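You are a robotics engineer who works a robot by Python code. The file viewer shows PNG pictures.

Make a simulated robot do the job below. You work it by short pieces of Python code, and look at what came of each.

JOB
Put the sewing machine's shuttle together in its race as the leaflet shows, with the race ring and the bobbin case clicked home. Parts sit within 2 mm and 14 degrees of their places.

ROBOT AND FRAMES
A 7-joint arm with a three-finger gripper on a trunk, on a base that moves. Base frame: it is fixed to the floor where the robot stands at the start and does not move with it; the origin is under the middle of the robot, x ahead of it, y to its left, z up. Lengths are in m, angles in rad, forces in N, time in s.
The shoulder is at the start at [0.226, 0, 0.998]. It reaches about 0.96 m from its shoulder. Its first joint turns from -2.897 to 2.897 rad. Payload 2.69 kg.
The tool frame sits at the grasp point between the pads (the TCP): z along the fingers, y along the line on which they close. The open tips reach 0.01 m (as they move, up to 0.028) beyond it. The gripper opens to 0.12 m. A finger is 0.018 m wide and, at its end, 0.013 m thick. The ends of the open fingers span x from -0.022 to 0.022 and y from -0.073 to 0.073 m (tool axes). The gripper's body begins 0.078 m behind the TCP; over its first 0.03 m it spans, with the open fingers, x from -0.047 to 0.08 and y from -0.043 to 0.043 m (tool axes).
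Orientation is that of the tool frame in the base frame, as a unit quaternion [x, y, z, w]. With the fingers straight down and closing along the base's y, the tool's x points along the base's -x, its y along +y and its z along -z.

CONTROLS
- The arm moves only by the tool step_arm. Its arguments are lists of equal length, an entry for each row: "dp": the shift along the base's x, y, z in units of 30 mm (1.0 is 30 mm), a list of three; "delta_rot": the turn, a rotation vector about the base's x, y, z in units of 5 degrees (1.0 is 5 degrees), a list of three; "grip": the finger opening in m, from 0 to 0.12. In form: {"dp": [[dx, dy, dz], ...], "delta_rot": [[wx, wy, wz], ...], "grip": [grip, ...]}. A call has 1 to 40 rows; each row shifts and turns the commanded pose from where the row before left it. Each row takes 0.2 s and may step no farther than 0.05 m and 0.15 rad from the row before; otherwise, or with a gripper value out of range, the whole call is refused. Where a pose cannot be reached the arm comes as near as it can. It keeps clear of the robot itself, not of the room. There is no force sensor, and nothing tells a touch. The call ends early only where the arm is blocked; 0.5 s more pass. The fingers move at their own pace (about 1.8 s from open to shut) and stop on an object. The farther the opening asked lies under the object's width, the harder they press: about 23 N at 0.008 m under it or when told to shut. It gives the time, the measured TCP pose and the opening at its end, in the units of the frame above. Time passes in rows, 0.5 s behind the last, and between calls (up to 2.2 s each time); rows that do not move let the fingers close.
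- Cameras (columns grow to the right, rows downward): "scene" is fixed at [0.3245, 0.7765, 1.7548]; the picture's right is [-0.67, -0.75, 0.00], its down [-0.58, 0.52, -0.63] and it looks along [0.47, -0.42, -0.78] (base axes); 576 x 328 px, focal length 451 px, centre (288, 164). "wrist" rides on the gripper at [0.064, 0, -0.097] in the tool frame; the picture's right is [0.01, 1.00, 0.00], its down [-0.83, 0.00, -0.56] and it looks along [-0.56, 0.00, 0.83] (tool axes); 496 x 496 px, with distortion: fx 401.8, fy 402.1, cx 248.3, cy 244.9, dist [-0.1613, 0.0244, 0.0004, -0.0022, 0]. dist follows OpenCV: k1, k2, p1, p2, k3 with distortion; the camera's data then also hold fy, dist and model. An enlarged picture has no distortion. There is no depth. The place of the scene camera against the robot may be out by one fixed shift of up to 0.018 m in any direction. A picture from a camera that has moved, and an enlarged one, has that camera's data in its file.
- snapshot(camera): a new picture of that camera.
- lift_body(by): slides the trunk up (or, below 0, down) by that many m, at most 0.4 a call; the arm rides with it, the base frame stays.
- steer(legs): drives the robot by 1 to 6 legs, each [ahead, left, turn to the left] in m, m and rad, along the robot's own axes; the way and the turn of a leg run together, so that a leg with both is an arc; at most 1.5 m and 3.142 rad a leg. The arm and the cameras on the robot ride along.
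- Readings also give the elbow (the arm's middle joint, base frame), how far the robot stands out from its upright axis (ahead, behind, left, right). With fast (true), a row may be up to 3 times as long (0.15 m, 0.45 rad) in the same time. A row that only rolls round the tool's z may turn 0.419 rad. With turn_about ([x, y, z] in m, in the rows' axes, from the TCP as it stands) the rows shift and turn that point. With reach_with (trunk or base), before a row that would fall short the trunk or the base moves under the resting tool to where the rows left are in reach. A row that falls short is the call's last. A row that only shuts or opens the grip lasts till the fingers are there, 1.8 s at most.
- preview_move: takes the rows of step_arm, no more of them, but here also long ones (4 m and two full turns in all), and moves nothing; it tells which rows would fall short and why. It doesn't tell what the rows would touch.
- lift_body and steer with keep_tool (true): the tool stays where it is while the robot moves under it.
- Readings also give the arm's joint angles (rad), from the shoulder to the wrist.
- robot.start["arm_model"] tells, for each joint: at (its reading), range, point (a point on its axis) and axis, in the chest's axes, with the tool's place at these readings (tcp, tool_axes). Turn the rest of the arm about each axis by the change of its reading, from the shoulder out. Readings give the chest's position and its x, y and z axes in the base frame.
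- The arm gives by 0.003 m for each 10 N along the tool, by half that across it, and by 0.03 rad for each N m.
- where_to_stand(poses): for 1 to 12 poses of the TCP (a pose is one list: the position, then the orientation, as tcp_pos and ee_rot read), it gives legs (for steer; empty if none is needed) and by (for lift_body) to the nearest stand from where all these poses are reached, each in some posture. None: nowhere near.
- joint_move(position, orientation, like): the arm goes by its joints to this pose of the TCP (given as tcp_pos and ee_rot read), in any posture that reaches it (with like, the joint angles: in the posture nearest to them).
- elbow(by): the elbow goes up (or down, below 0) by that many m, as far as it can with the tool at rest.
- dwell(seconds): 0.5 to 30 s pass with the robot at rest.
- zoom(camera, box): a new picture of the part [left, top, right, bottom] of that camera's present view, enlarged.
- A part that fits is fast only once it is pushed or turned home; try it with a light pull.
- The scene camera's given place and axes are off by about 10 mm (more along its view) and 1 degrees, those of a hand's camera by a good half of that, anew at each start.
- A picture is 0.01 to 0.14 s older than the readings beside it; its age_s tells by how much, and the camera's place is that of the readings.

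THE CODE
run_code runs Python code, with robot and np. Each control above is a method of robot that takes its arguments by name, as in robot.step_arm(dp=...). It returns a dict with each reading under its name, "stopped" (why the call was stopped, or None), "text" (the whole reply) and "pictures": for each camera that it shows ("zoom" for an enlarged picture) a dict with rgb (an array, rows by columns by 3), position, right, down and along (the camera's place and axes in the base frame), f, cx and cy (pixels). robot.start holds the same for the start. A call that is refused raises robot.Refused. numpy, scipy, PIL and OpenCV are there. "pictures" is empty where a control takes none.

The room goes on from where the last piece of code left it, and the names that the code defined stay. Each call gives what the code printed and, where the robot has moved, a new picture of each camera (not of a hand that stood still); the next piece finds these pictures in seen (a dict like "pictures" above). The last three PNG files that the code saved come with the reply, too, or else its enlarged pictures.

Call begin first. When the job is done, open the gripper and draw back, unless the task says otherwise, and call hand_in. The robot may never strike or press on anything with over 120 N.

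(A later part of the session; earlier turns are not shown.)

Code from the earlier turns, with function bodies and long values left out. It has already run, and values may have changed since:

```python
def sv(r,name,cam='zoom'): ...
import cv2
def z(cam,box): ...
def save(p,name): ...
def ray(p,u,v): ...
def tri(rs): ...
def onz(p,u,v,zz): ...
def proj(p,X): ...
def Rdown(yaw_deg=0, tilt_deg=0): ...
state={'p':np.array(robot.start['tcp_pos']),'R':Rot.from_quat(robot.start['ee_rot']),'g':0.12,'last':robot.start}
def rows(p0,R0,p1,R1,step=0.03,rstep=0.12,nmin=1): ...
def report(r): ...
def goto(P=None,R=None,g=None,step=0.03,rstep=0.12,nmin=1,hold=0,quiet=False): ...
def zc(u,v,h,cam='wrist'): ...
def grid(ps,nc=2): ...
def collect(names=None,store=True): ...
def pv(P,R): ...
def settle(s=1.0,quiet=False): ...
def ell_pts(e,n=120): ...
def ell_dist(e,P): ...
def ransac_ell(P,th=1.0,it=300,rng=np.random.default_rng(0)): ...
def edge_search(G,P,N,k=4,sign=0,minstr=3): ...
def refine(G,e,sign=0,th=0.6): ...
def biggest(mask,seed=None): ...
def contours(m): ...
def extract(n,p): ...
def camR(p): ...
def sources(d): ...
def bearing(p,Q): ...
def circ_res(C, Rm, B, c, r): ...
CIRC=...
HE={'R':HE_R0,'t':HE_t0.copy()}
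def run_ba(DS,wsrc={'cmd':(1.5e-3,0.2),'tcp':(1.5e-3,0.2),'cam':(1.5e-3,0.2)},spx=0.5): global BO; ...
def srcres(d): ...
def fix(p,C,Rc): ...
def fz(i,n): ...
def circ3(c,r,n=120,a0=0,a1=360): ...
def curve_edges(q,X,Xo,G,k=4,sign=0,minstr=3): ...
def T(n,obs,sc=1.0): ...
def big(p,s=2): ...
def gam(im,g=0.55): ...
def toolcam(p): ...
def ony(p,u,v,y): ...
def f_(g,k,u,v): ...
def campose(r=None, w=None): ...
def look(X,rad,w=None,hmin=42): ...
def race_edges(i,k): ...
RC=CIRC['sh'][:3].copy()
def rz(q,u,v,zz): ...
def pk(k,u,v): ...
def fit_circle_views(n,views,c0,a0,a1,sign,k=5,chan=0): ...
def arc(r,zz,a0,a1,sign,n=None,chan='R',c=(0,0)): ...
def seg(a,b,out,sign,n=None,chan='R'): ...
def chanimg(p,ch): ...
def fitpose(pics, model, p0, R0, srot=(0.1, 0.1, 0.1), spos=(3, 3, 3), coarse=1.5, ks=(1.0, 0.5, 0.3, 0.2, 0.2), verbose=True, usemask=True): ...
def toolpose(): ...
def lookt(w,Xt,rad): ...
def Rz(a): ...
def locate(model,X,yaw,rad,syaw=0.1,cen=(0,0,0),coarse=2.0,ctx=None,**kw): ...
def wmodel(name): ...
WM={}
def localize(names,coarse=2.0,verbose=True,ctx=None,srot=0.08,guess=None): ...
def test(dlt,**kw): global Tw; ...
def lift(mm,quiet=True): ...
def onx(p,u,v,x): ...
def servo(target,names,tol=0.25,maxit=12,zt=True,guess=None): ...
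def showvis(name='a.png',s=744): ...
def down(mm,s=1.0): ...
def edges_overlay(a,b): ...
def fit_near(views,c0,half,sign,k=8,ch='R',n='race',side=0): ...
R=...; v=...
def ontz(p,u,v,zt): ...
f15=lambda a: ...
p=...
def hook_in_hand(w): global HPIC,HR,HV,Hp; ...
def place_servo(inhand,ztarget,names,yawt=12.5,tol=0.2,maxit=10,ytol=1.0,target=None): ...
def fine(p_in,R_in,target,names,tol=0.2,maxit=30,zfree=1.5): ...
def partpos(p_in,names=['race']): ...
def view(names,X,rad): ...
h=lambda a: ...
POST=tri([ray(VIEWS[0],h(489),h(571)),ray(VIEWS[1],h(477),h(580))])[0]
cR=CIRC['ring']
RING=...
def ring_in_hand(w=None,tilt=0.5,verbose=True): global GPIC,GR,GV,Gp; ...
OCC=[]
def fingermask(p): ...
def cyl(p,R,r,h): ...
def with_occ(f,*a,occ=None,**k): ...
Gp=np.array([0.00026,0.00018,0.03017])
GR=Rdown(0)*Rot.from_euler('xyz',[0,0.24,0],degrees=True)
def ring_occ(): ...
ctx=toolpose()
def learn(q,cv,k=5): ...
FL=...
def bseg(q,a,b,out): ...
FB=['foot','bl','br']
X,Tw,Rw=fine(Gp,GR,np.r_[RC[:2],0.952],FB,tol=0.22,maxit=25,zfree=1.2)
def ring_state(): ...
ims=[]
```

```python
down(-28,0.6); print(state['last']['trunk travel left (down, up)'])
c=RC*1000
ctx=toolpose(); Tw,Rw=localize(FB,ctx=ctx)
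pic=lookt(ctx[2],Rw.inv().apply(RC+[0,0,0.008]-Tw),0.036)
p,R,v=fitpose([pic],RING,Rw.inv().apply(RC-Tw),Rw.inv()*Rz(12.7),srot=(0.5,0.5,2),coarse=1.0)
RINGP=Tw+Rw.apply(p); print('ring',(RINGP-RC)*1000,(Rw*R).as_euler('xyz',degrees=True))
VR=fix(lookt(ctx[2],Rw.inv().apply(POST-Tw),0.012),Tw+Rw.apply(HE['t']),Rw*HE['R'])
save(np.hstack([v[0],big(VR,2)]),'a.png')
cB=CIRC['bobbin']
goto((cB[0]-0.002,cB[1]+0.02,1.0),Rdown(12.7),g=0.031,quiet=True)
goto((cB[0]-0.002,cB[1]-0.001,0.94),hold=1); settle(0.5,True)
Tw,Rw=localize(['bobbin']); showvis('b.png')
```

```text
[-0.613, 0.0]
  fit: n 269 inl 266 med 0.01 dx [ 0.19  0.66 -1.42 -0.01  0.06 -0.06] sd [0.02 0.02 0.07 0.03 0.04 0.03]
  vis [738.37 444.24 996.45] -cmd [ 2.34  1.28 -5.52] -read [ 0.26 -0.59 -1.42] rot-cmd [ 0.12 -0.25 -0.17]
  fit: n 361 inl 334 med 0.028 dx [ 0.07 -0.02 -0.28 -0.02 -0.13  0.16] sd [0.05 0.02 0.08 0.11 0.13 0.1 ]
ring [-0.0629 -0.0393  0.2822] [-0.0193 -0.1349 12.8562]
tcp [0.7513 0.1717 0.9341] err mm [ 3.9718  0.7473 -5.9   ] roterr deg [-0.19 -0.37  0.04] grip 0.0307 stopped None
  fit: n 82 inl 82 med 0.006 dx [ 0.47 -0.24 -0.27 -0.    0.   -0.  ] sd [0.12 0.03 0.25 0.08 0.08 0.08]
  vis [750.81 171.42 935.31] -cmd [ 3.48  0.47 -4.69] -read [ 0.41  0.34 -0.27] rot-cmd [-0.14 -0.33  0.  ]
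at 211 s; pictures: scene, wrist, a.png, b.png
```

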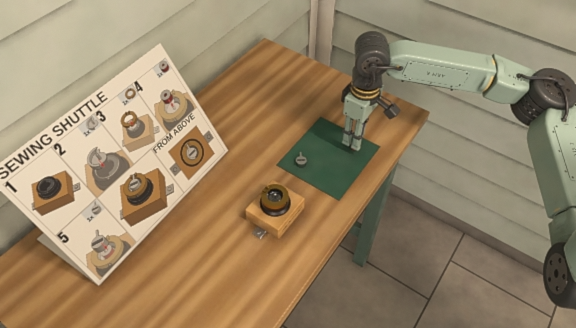

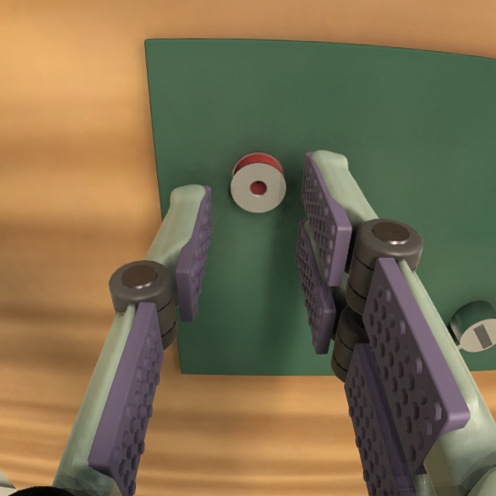

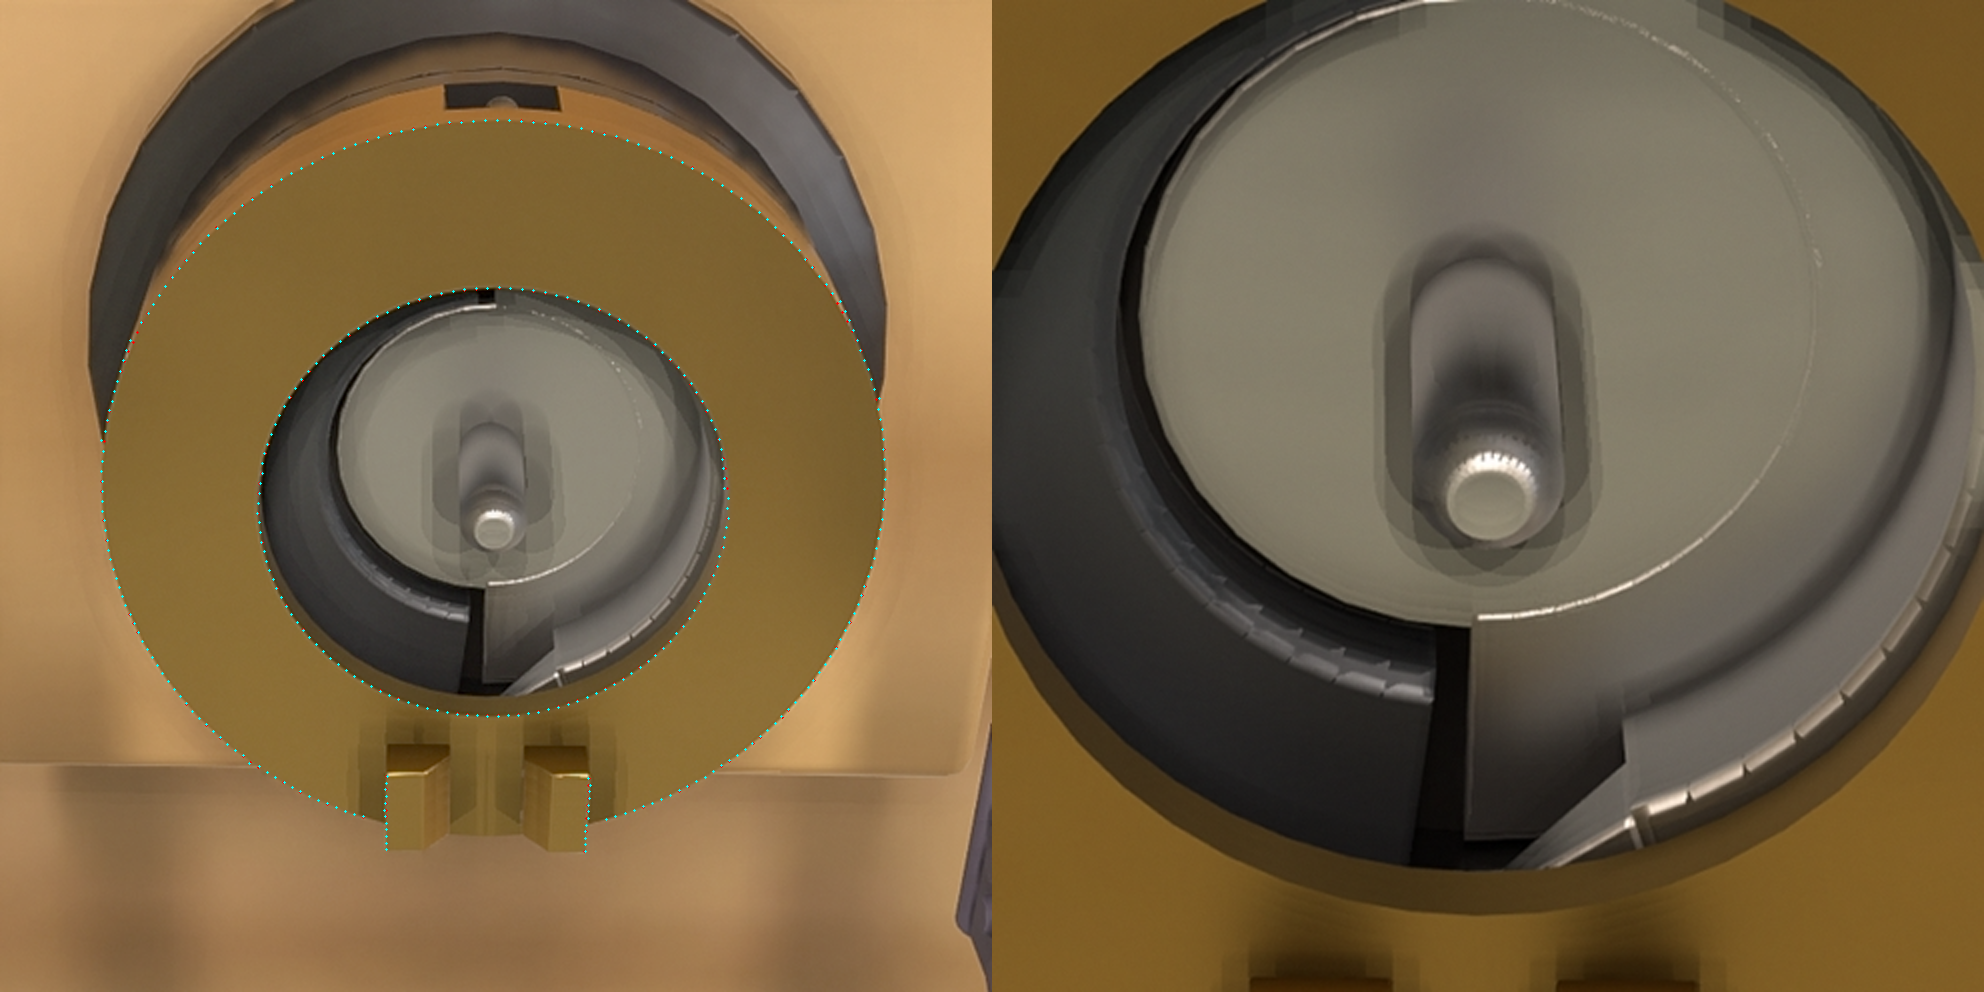

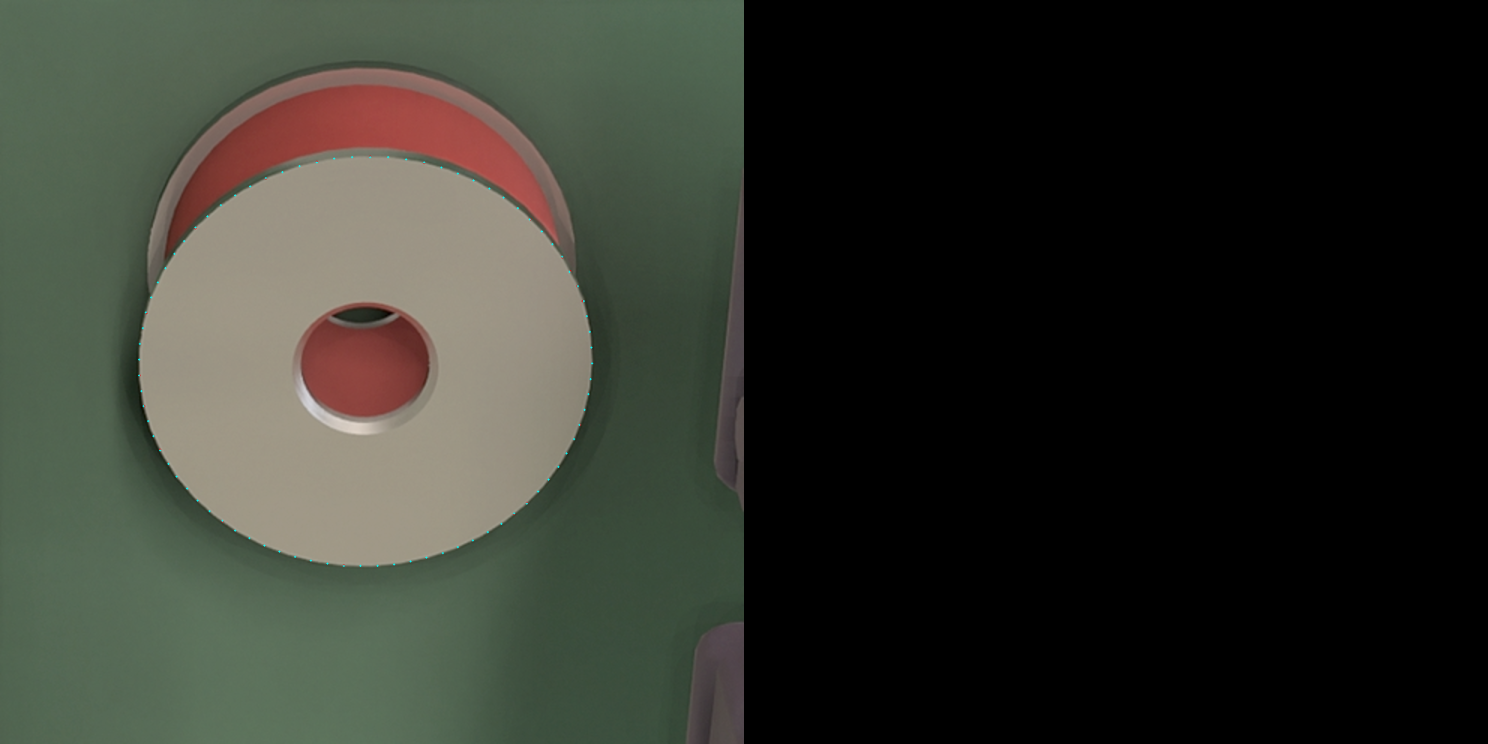

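```python
state['p']=state['p']+[0,0,-0.005]
print('post now',(onz(VR,h(1491-992),h(502),0.9559)-RC)*1000)
BOB=[arc(cB[3]*1000,11.3,0,360,-1,n=110),arc(3.4,11.3,-70,70,0,n=20,chan='RGB')]
X,Tw,Rw=fine(np.array([0,0.0004,0]),Rdown(0),[cB[0],cB[1],0.932],['bobbin'],tol=0.5,maxit=10)
down(Tw[2]*1000-916.6); Tw,Rw=localize(['bobbin']); print((Tw-cB[:3])*1000)
Bp=Rw.inv().apply(np.r_[cB[:2],cB[2]-0.0113]-Tw); BR_=Rdown(0)
def bob_in_hand(w=None,tilt=1.5,verbose=True):
    global Bp,BR_,BV,BPIC
    w=w or robot.snapshot(camera='wrist')['pictures']['wrist']
    BPIC=lookt(w,[0,0,0.026],0.017)
    Bp,BR_,v=fitpose([BPIC],BOB[:1]+BOB[2:],Bp,BR_,srot=(tilt,tilt,0.01),spos=(1,1,1),coarse=1.0,verbose=verbose); BV=v[0]
    if verbose: print('  bobbin in hand',(Bp*1000).round(2),(Rdown(0).inv()*BR_).as_euler('xyz',degrees=True).round(2))
    return Bp,BR_
BOB.append(dict(arc(10.5,0.9,180-50,180+50,0,n=30,chan='RGB')))
bob_in_hand(); b0=BV
goto(g=0.024,hold=1); r=goto(g=0.016,hold=3); r=settle(0.5)
bob_in_hand(); save(np.hstack([b0,BV]),'a.png')
```

```text
post now [-0.3509 -0.0215 12.9719]
0 [-1.39  0.14 -3.31]; 1 [ 0.06  0.21 -0.11]; 
part at [749.27 171.75 932.11] rot [-0.27 -0.32 12.72] clock 211.1
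  fit: n 82 inl 82 med 0.006 dx [-0.12 -0.85 -0.28 -0.    0.   -0.  ] sd [0.13 0.03 0.22 0.08 0.08 0.08]
  vis [748.76 171.88 916.57] -cmd [2.85 0.76 0.43] -read [-0.31  0.8  -0.29] rot-cmd [-0.19 -0.28  0.06]
[-0.573  -0.076  22.0071]
  fit: n 140 inl 140 med 0.006 dx [ 0.12 -0.   -0.17  0.19  0.38 -0.  ] sd [0.11 0.06 0.16 0.33 0.22 0.01]
  bobbin in hand [-0.33  0.09 33.13] [0.19 0.38 0.  ]
tcp [0.7489 0.1714 0.9162] err mm [2.994  0.2807 0.0644] roterr deg [-0.19 -0.37  0.04] grip 0.0242 stopped None
tcp [0.7489 0.1714 0.9162] err mm [2.994  0.2807 0.0644] roterr deg [-0.19 -0.37  0.04] grip 0.02 stopped None
tcp [0.7489 0.1714 0.9162] err mm [2.994  0.2807 0.0644] roterr deg [-0.19 -0.37  0.04] grip 0.02 stopped None
  fit: n 125 inl 124 med 0.007 dx [ 0.86  0.21 -0.24 -0.32  0.03 -0.  ] sd [0.11 0.06 0.18 0.34 0.22 0.01]
  bobbin in hand [ 0.53  0.31 32.89] [-0.13  0.41  0.  ]
at 216 s; pictures: scene, wrist, a.png
```

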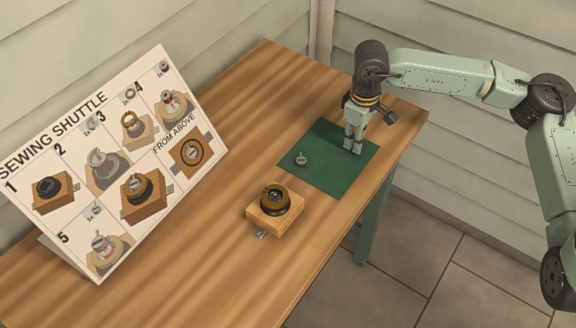

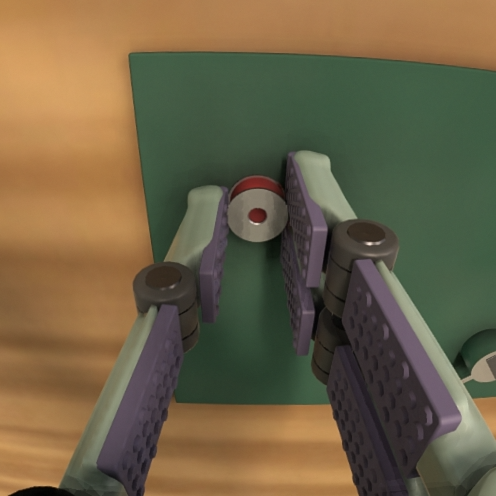

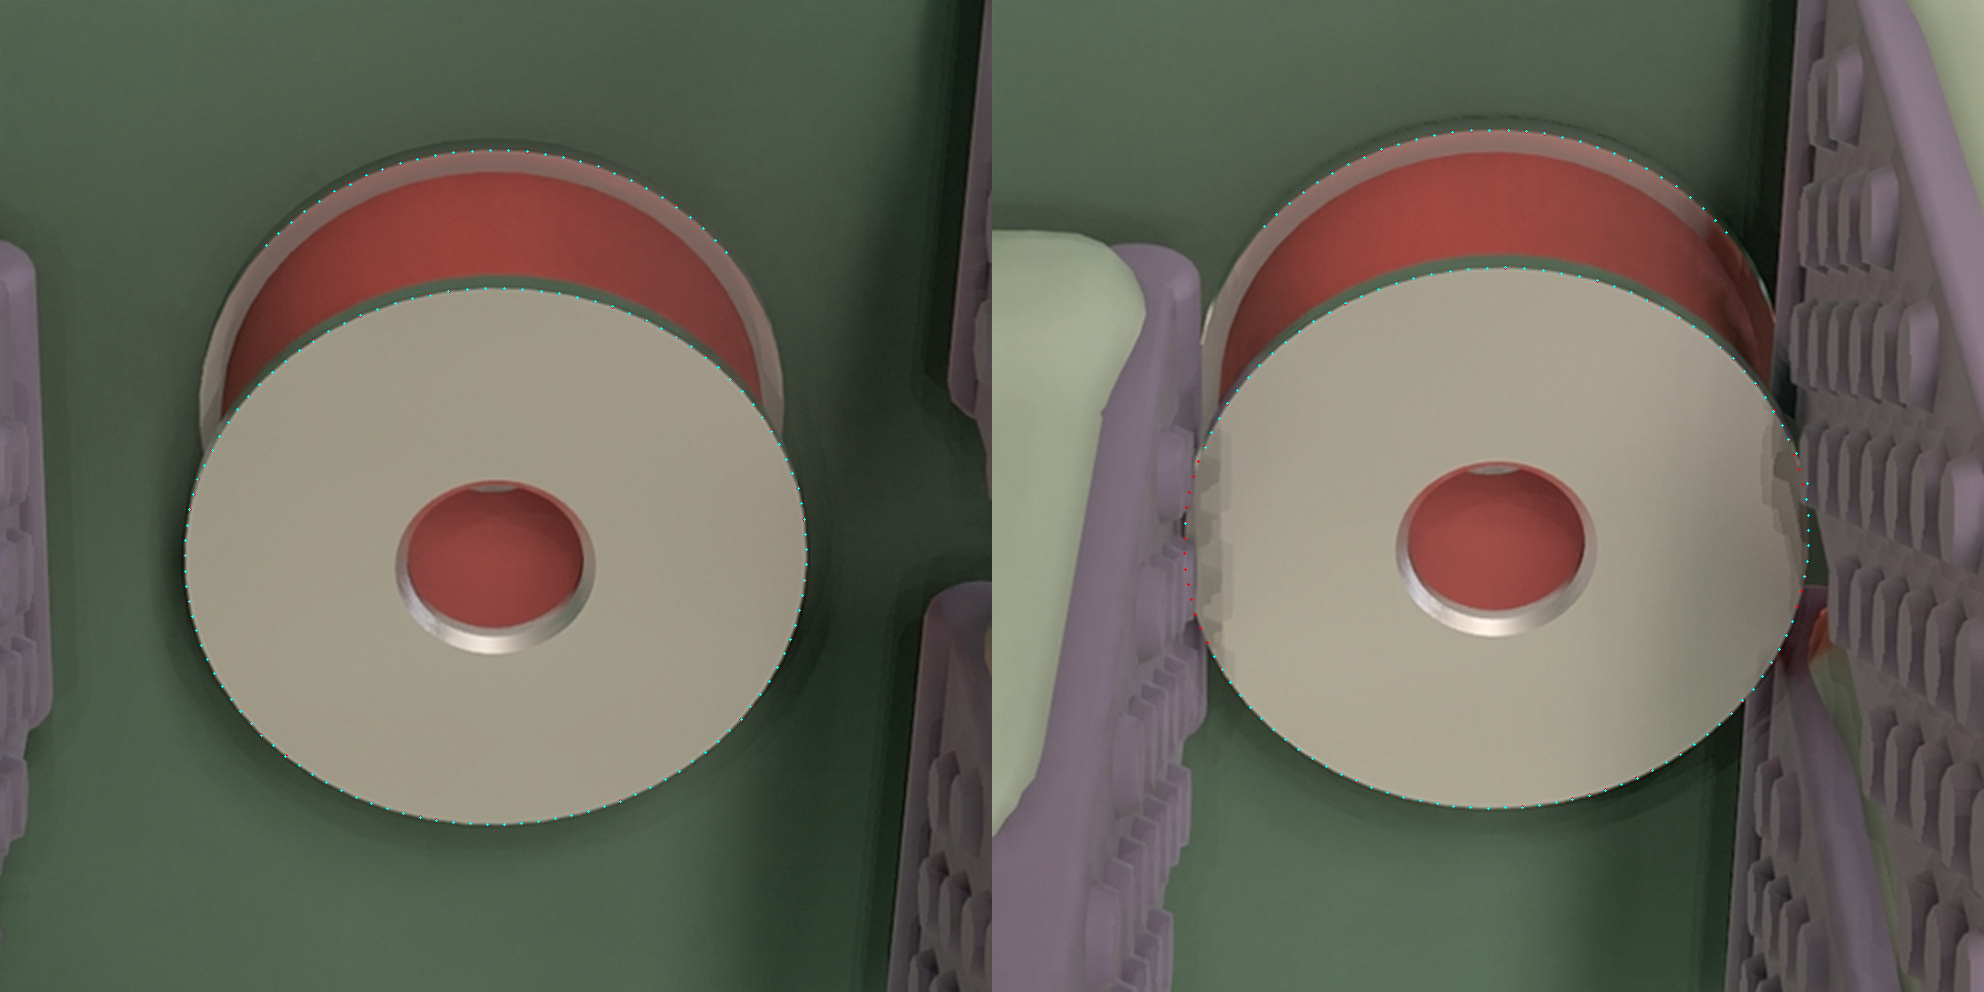

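```python
goto(state['p']+[0,0,0.015],step=0.005,hold=1); 
BOB[0]=dict(BOB[0],sign=0,chan='RGB')
bob_in_hand()
goto(state['p']+[0,0,0.078],step=0.02,quiet=True)
goto((RC[0]-0.003,RC[1]-0.0015,1.008),step=0.02); settle(0.5,True)
bob_in_hand()
cr=RINGP*1000
WM['ringS']=([dict(arc(cR[3]*1000,cr[2]+9.3,35,350,0,c=cr[:2],chan='RGB')),dict(arc(cR[4]*1000,cr[2]+9.3,0,360,0,c=cr[:2],chan='RGB'))]+FL[:3],RC+[0,0,0.0],0.042)
OCC[:]=[cyl(Bp,BR_,0.011,0.0115)]
Tw,Rw=localize(['ringS','bl','br']); print((Tw+Rw.apply(Bp)-RC)*1000); OCC[:]=[]
save(np.hstack([state['vis'][0],BV]),'a.png')
```

```text
tcp [0.7482 0.1725 0.932 ] err mm [2.294  1.3807 0.8644] roterr deg [-0.19 -0.37  0.04] grip 0.02 stopped None
  fit: n 121 inl 116 med 0.008 dx [ 0.01  0.   -0.   -0.01  0.02 -0.  ] sd [0.11 0.07 0.18 0.35 0.22 0.01]
  bobbin in hand [ 0.54  0.31 32.89] [-0.14  0.43  0.  ]
tcp [0.7382 0.4414 1.0086] err mm [ 3.1288 -1.6038  0.6   ] roterr deg [-0.19 -0.37  0.04] grip 0.02 stopped None
  fit: n 120 inl 85 med 0.052 dx [ 1.   -0.07 -1.24 -0.05  1.48  0.  ] sd [0.14 0.07 0.22 0.39 0.25 0.01]
  bobbin in hand [ 1.54  0.23 31.65] [-0.19  1.92 -0.  ]
  fit: n 446 inl 405 med 0.021 dx [ 0.1   0.04 -0.78 -0.1   0.11  0.01] sd [0.02 0.01 0.06 0.02 0.02 0.02]
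  vis [ 736.14  441.38 1008.43] -cmd [ 1.07 -1.62  0.43] -read [-0.02 -0.14 -0.79] rot-cmd [-0.09 -0.4   0.05]
[-3.2588 -3.2777 33.8424]
at 222 s; pictures: scene, wrist, a.png
```

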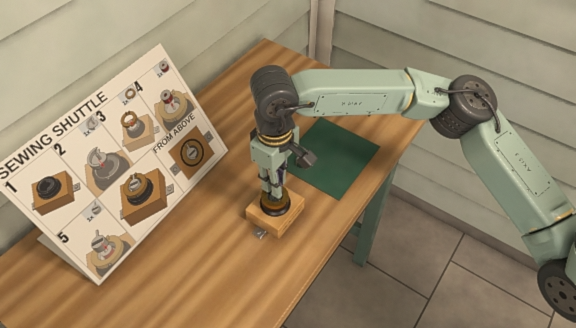

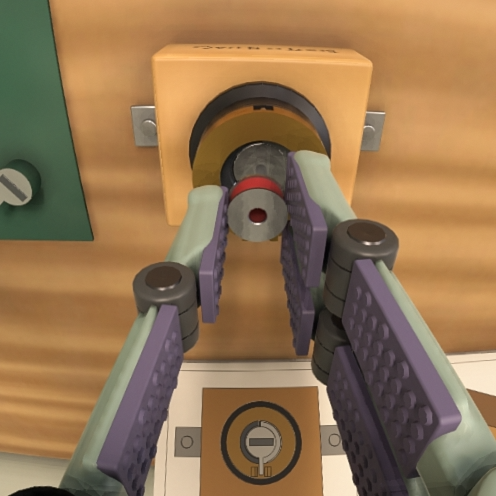

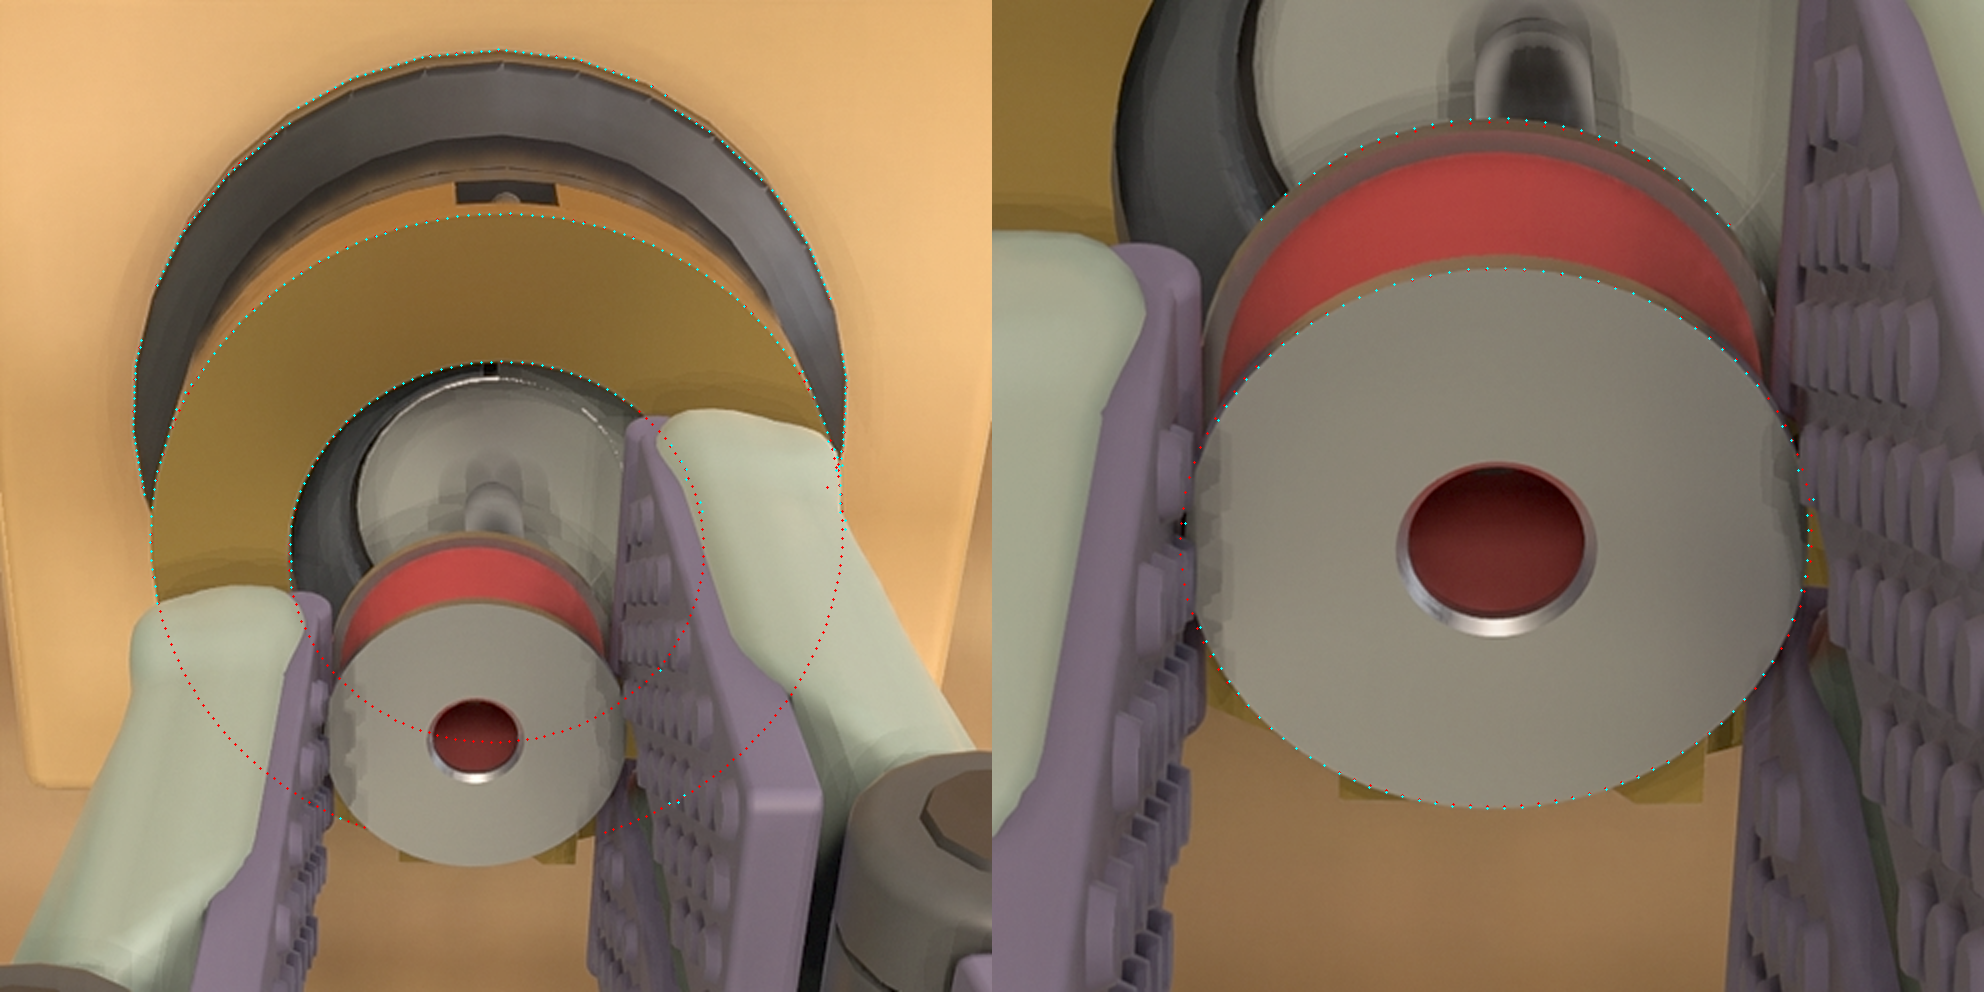

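```python
Bp=np.array([0.00054,0.00031,0.03289]); BR_=Rdown(0); B0=BPIC
OCC[:]=[cyl(Bp,BR_,0.011,0.0115)]
NMR=['ringS','bl']
PT=RC[:2]+np.array([-0.00035,-0.00004])
X,Tw,Rw=fine(Bp,BR_,np.r_[PT,0.9595],NMR,tol=0.3,maxit=25,zfree=1.2)
w=robot.snapshot(camera='wrist')['pictures']['wrist']; B1=lookt(w,[0,0,0.026],0.017)
save(np.hstack([state['vis'][0],big(edges_overlay(B0,B1),2)]),'a.png')
```

```text
0 [  1.91   2.94 -15.99]; 1 [ 0.41 -0.86 -0.02]; 2 [-0.56 -0.19  0.47]; 3 [-0.57 -0.14  0.51]; 4 [-0.55 -0.17  0.47]; 5 [-0.55 -0.17  0.45]; 6 [-0.55 -0.16  0.44]; 7 [ 0.06  0.63 -0.4 ]; 8 [-0.53 -0.11 -0.55]; 9 [-0.36 -1.51 -0.61]; 10 [-0.52 -0.09  0.57]; 11 [-0.54 -0.02  0.6 ]; 12 [ 0.98 -0.66 -0.4 ]; 13 [ 0.25 -0.14 -0.46]; 
part at [737.47 444.61 959.96] rot [-0.16 -0.36 12.81] clock 229.4
at 229 s; pictures: scene, wrist, a.png
```

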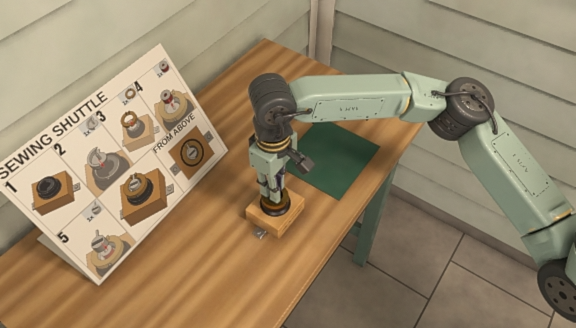

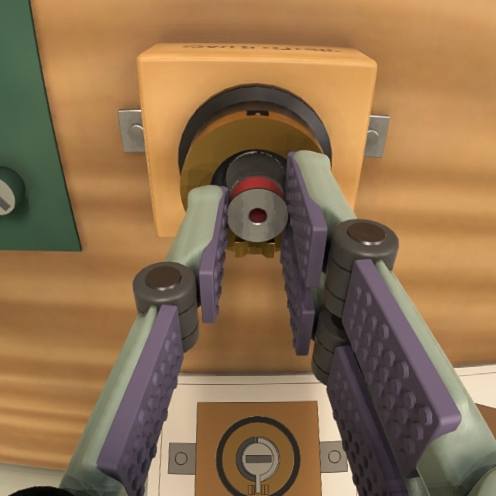

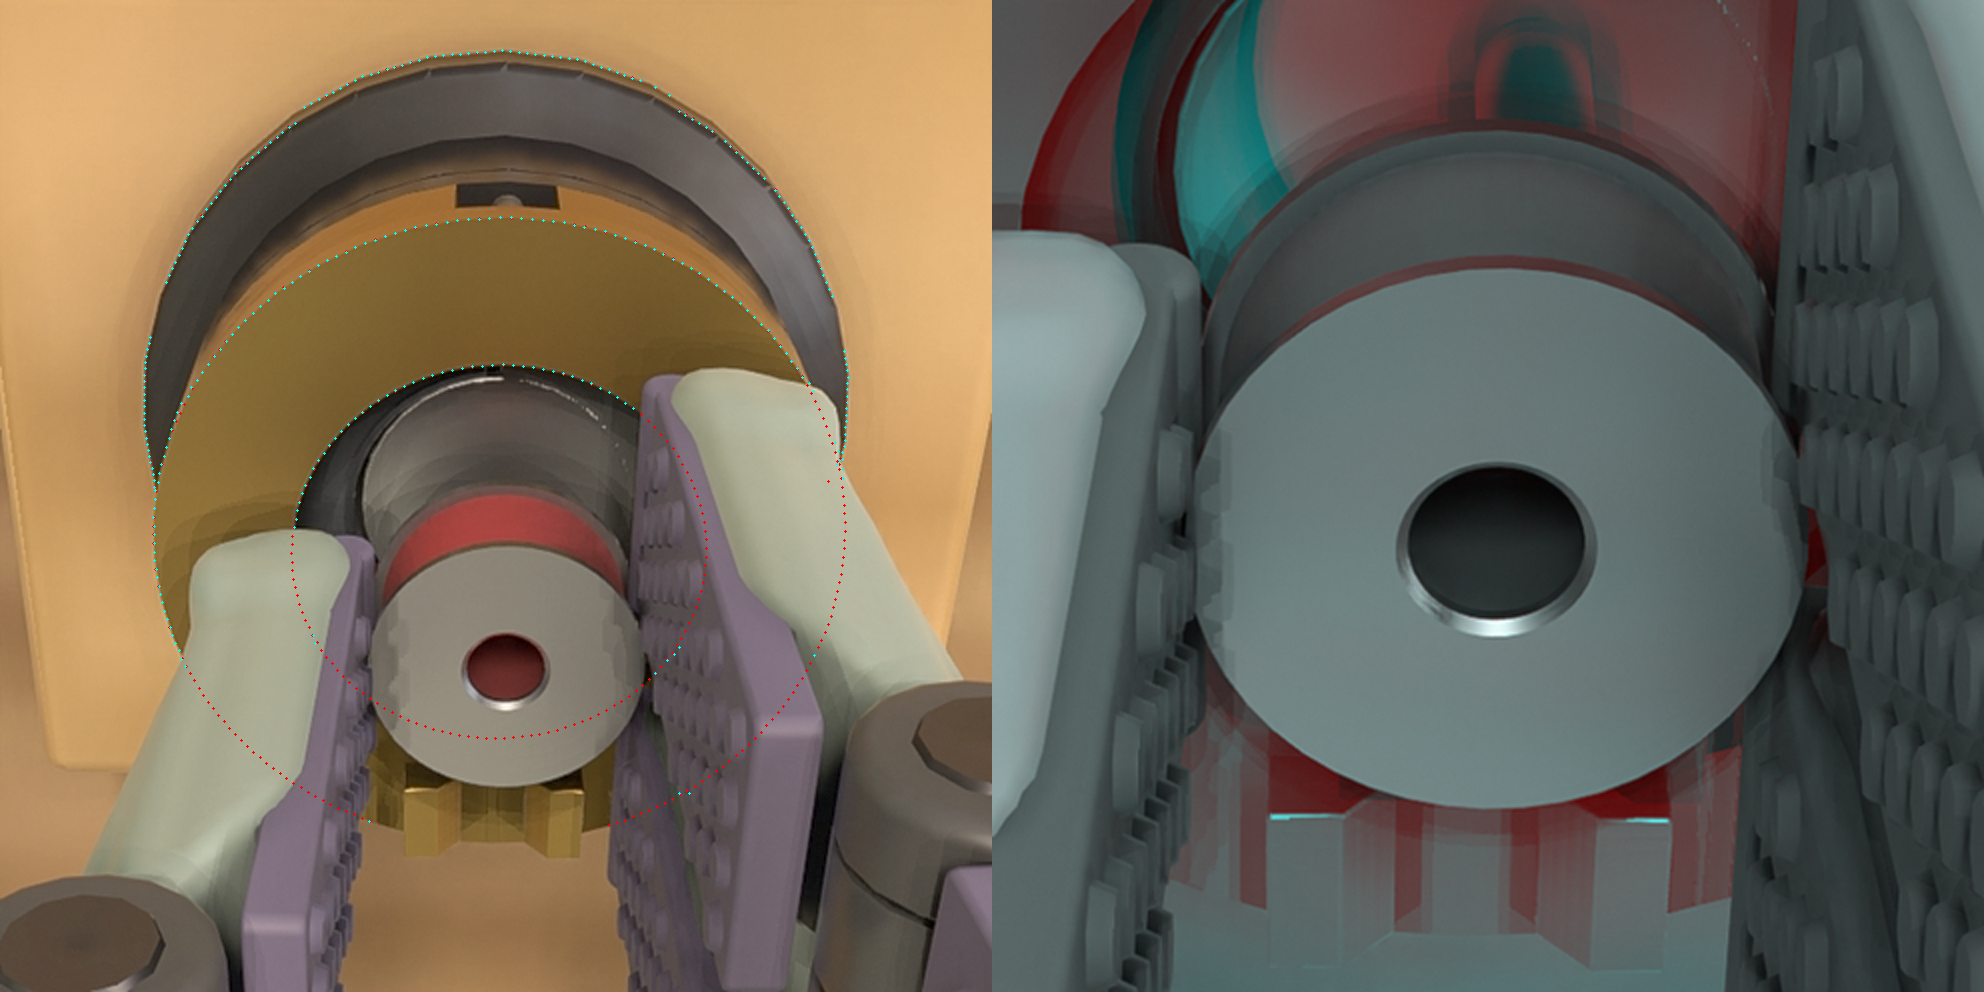

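```python
ims=[]
for mm in (5.0,3.5,3.4):
    down(mm,0.6); X=partpos(Bp,NMR)
    w=robot.snapshot(camera='wrist')['pictures']['wrist']; Bn=lookt(w,[0,0,0.026],0.017); ims+=[Bn['rgb'],edges_overlay(B1,Bn)]
save(grid([ims[i] for i in (0,2,4,1,3,5)],3),'a.png')
```

```text
part [737.47 444.54 954.47] off centre [-0.6   0.04] tool rot [-0.08 -0.38  0.09] grip 0.02
part [737.45 444.56 951.37] off centre [-0.62  0.06] tool rot [-0.1  -0.37  0.11] grip 0.02
part [737.37 444.56 947.81] off centre [-0.7   0.05] tool rot [-0.09 -0.38  0.08] grip 0.02
at 233 s; pictures: scene, wrist, a.png
```

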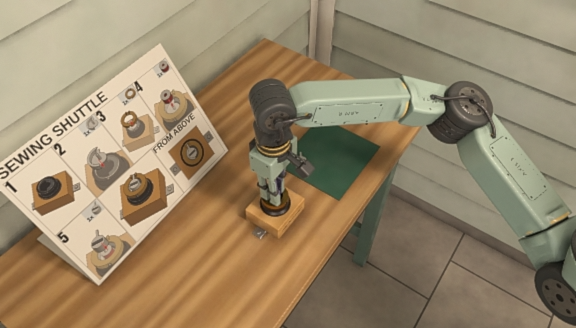

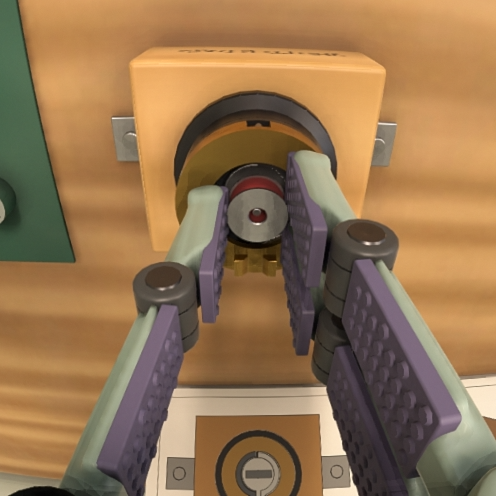

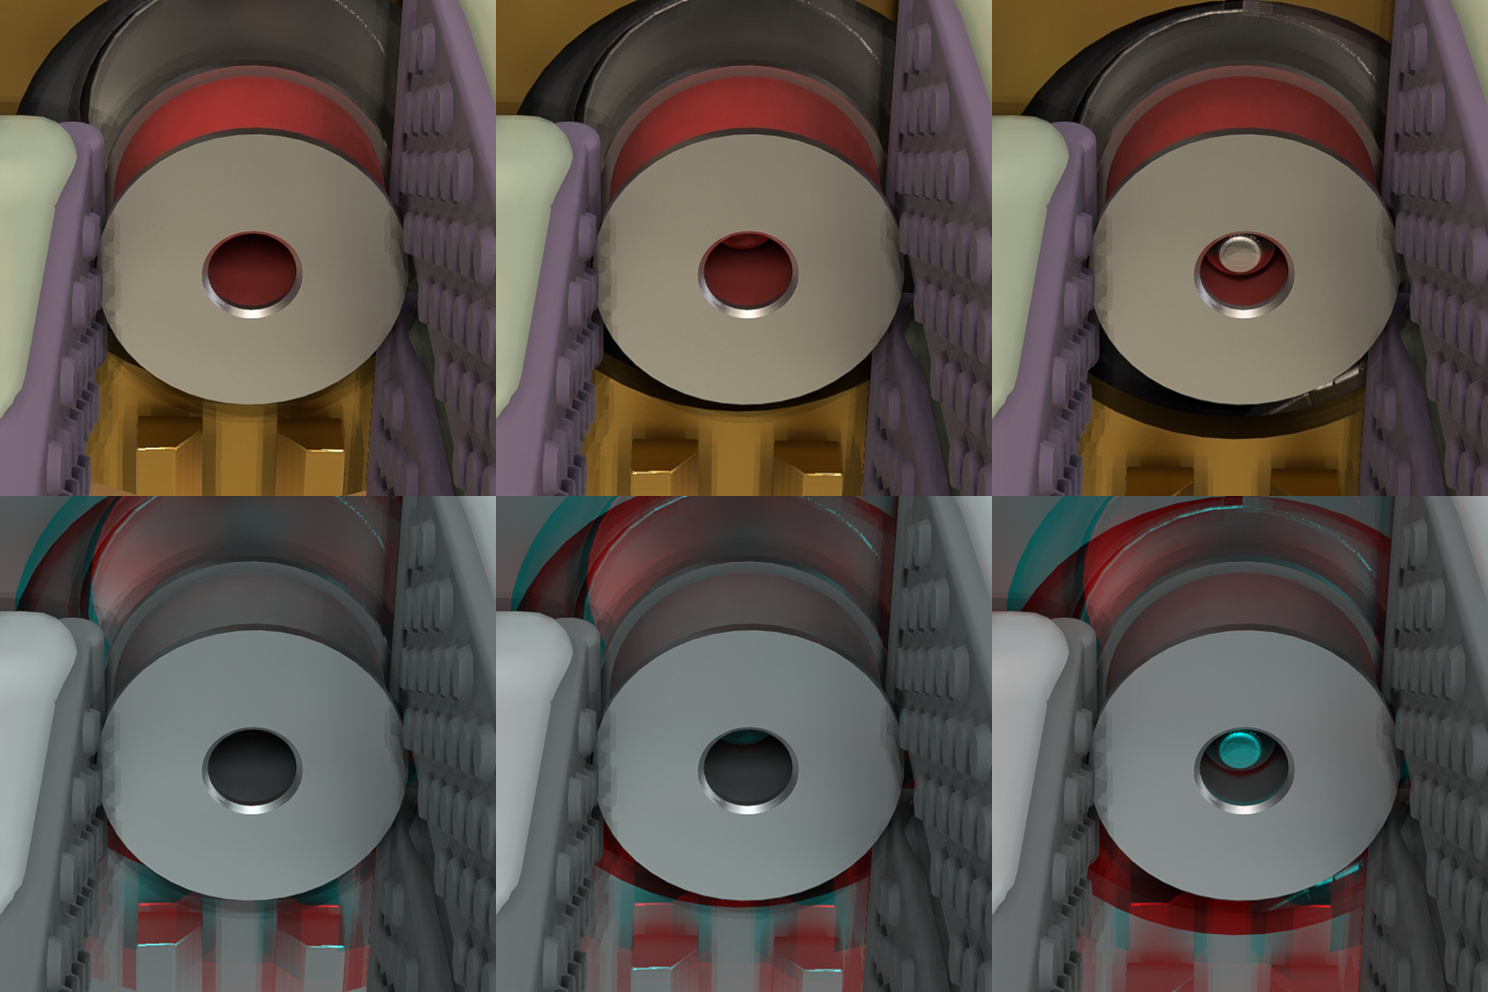

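```python
goto(g=0.028,hold=2,quiet=True); settle(0.5,True)
down(-15,0.6); print(state['last']['trunk travel left (down, up)'])
goto(g=0.068,hold=2,quiet=True); settle(0.5,True)
OCC[:]=[]
ctx=toolpose(); Tw,Rw=localize(NMR,ctx=ctx)
pic=lookt(ctx[2],Rw.inv().apply(RC+[0,0,0.010]-Tw),0.02)
p,R,v=fitpose([pic],BOB[:1],Rw.inv().apply(np.r_[PT,0.9421]-Tw),Rw.inv()*Rz(12.7),srot=(1,1,0.01),coarse=1.4)
BOBP=Tw+Rw.apply(p); print('bobbin',BOBP*1000,(BOBP-RC)*1000,(Rw*R).as_euler('xyz',degrees=True))
VB=fix(pic,Tw+Rw.apply(HE['t']),Rw*HE['R']); save(v[0],'a.png')
```

```text
[-0.601, 0.012]
  fit: n 542 inl 524 med 0.02 dx [ 0.07  0.01 -0.87 -0.08  0.03 -0.11] sd [0.02 0.01 0.04 0.02 0.03 0.04]
  vis [737.8  444.22 995.77] -cmd [ 2.05 -0.24  0.36] -read [ 0.05 -0.07 -0.87] rot-cmd [-0.11 -0.36  0.08]
  fit: n 110 inl 110 med 0.008 dx [ 0.55  0.1  -0.22 -0.04 -0.12 -0.  ] sd [0.23 0.08 0.32 0.43 0.43 0.01]
bobbin [737.1648 444.4411 942.3186] [-0.9064 -0.0627 -0.6095] [-0.0441 -0.1205 12.7   ]
at 238 s; pictures: scene, wrist, a.png
```

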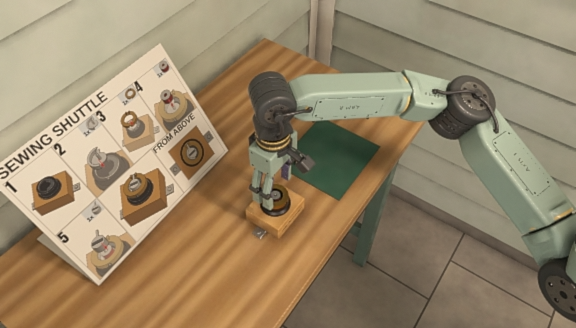

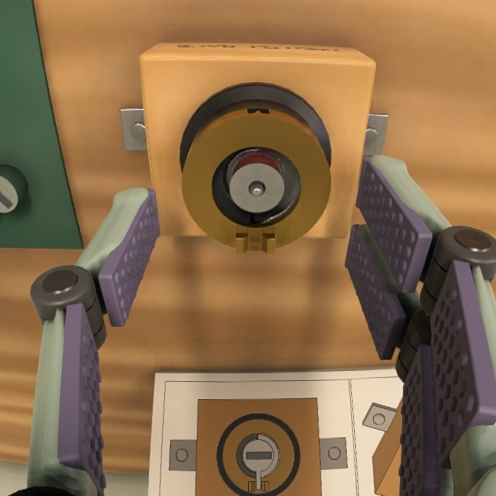

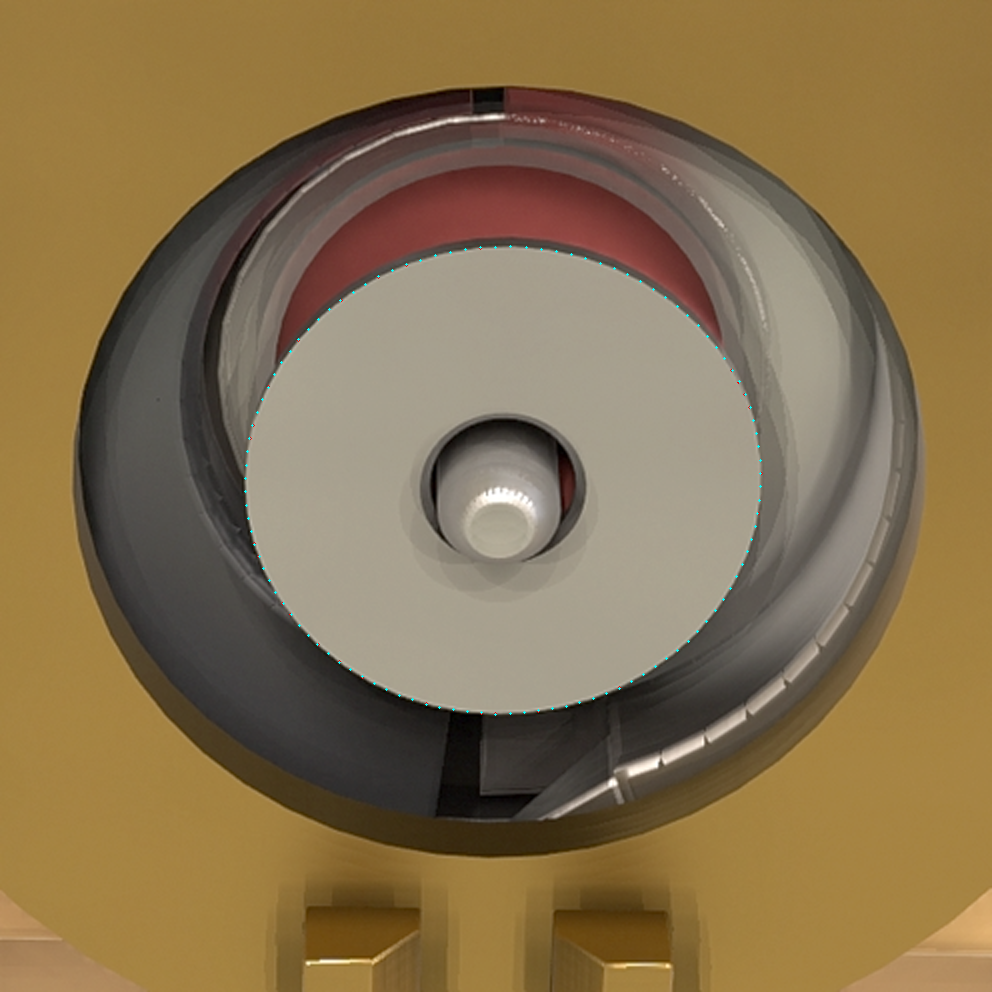

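```python
print('post',(onz(VB,h(501),h(526),0.9559)-RC)*1000)
cC=CIRC['case']; Rc_=Rdown(-39.2)
goto(state['p']+[0,0,0.012],quiet=True)
goto((cC[0]-0.002,cC[1],1.0),Rc_,g=0.034,quiet=True)
goto((cC[0]-0.002,cC[1],0.94),hold=1); settle(0.5,True)
X,Tw,Rw=fine(np.array([0,0.00033,0]),Rdown(0),[cC[0],cC[1],0.935],['case'],tol=0.45,maxit=10)
down(Tw[2]*1000-920.7); Tw,Rw=localize(['case']); print((Tw-cC[:3])*1000)
CASE=[arc(cC[3]*1000,13.8,12,348,0,n=110,chan='RGB'),seg((13.5,-1.72,13.8),(25,-1.72,13.8),(0,-1,0),0,n=25,chan='RGB'),seg((13.5,1.72,13.8),(25,1.72,13.8),(0,1,0),0,n=25,chan='RGB'),seg((25.9,-1.2,13.8),(25.9,1.2,13.8),(1,0,0),0,n=8,chan='RGB')]
Cp=Rw.inv().apply(np.r_[cC[:2],cC[2]-0.0138]-Tw); CR=Rw.inv()*Rz(-39.2); print(Cp*1000)
def case_in_hand(w=None,tilt=1.0,verbose=True):
    global Cp,CR,CV,CPIC
    w=w or robot.snapshot(camera='wrist')['pictures']['wrist']
    CPIC=lookt(w,[-0.005,0,0.026],0.025)
    Cp,CR,v=fitpose([CPIC],CASE,Cp,CR,srot=(tilt,tilt,2),spos=(1,1,1),coarse=1.0,verbose=verbose); CV=v[0]
    if verbose: print('  case in hand',(Cp*1000).round(2),(Rdown(0).inv()*CR).as_euler('xyz',degrees=True).round(2))
    return Cp,CR
case_in_hand(tilt=0.1); save(CV,'a.png')
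```

```text
post [-0.4031 -0.0266 12.9719]
tcp [0.8025 0.3088 0.9397] err mm [ 3.7667  1.7421 -0.3   ] roterr deg [-0.26 -0.39 -0.06] grip 0.0343 stopped None
0 [-2.81 -1.96 -4.64]; 1 [-0.34  1.47 -0.74]; 2 [0.39 0.62 0.28]; 3 [ 2.03  0.7  -0.69]; 4 [0.47 0.66 0.23]; 5 [ 0.66 -0.92  0.28]; 6 [ 0.59  0.62 -0.67]; 7 [ 0.55  0.52 -0.6 ]; 8 [ 0.57  0.52 -0.6 ]; 9 [ 0.56  0.53 -0.6 ]; 
part at [800.17 306.53 935.6 ] rot [  0.07  -0.44 -39.25] clock 246.6
  fit: n 90 inl 90 med 0.008 dx [-0.1   0.44  0.3  -0.    0.    0.  ] sd [0.1  0.03 0.18 0.08 0.08 0.08]
  vis [799.81 306.26 920.08] -cmd [ 2.01 -0.8   0.47] -read [-0.37 -0.28  0.29] rot-cmd [-0.19 -0.31 -0.09]
[-0.9206 -0.7978 22.9565]
[ 0.0213  1.1698 36.7581]
  fit: n 168 inl 135 med 0.014 dx [ 0.04 -0.01 -0.02 -0.    0.03  0.05] sd [0.1  0.03 0.15 0.1  0.09 0.11]
  case in hand [ 0.06  1.16 36.74] [-0.05  0.38  0.14]
at 248 s; pictures: scene, wrist, a.png
```

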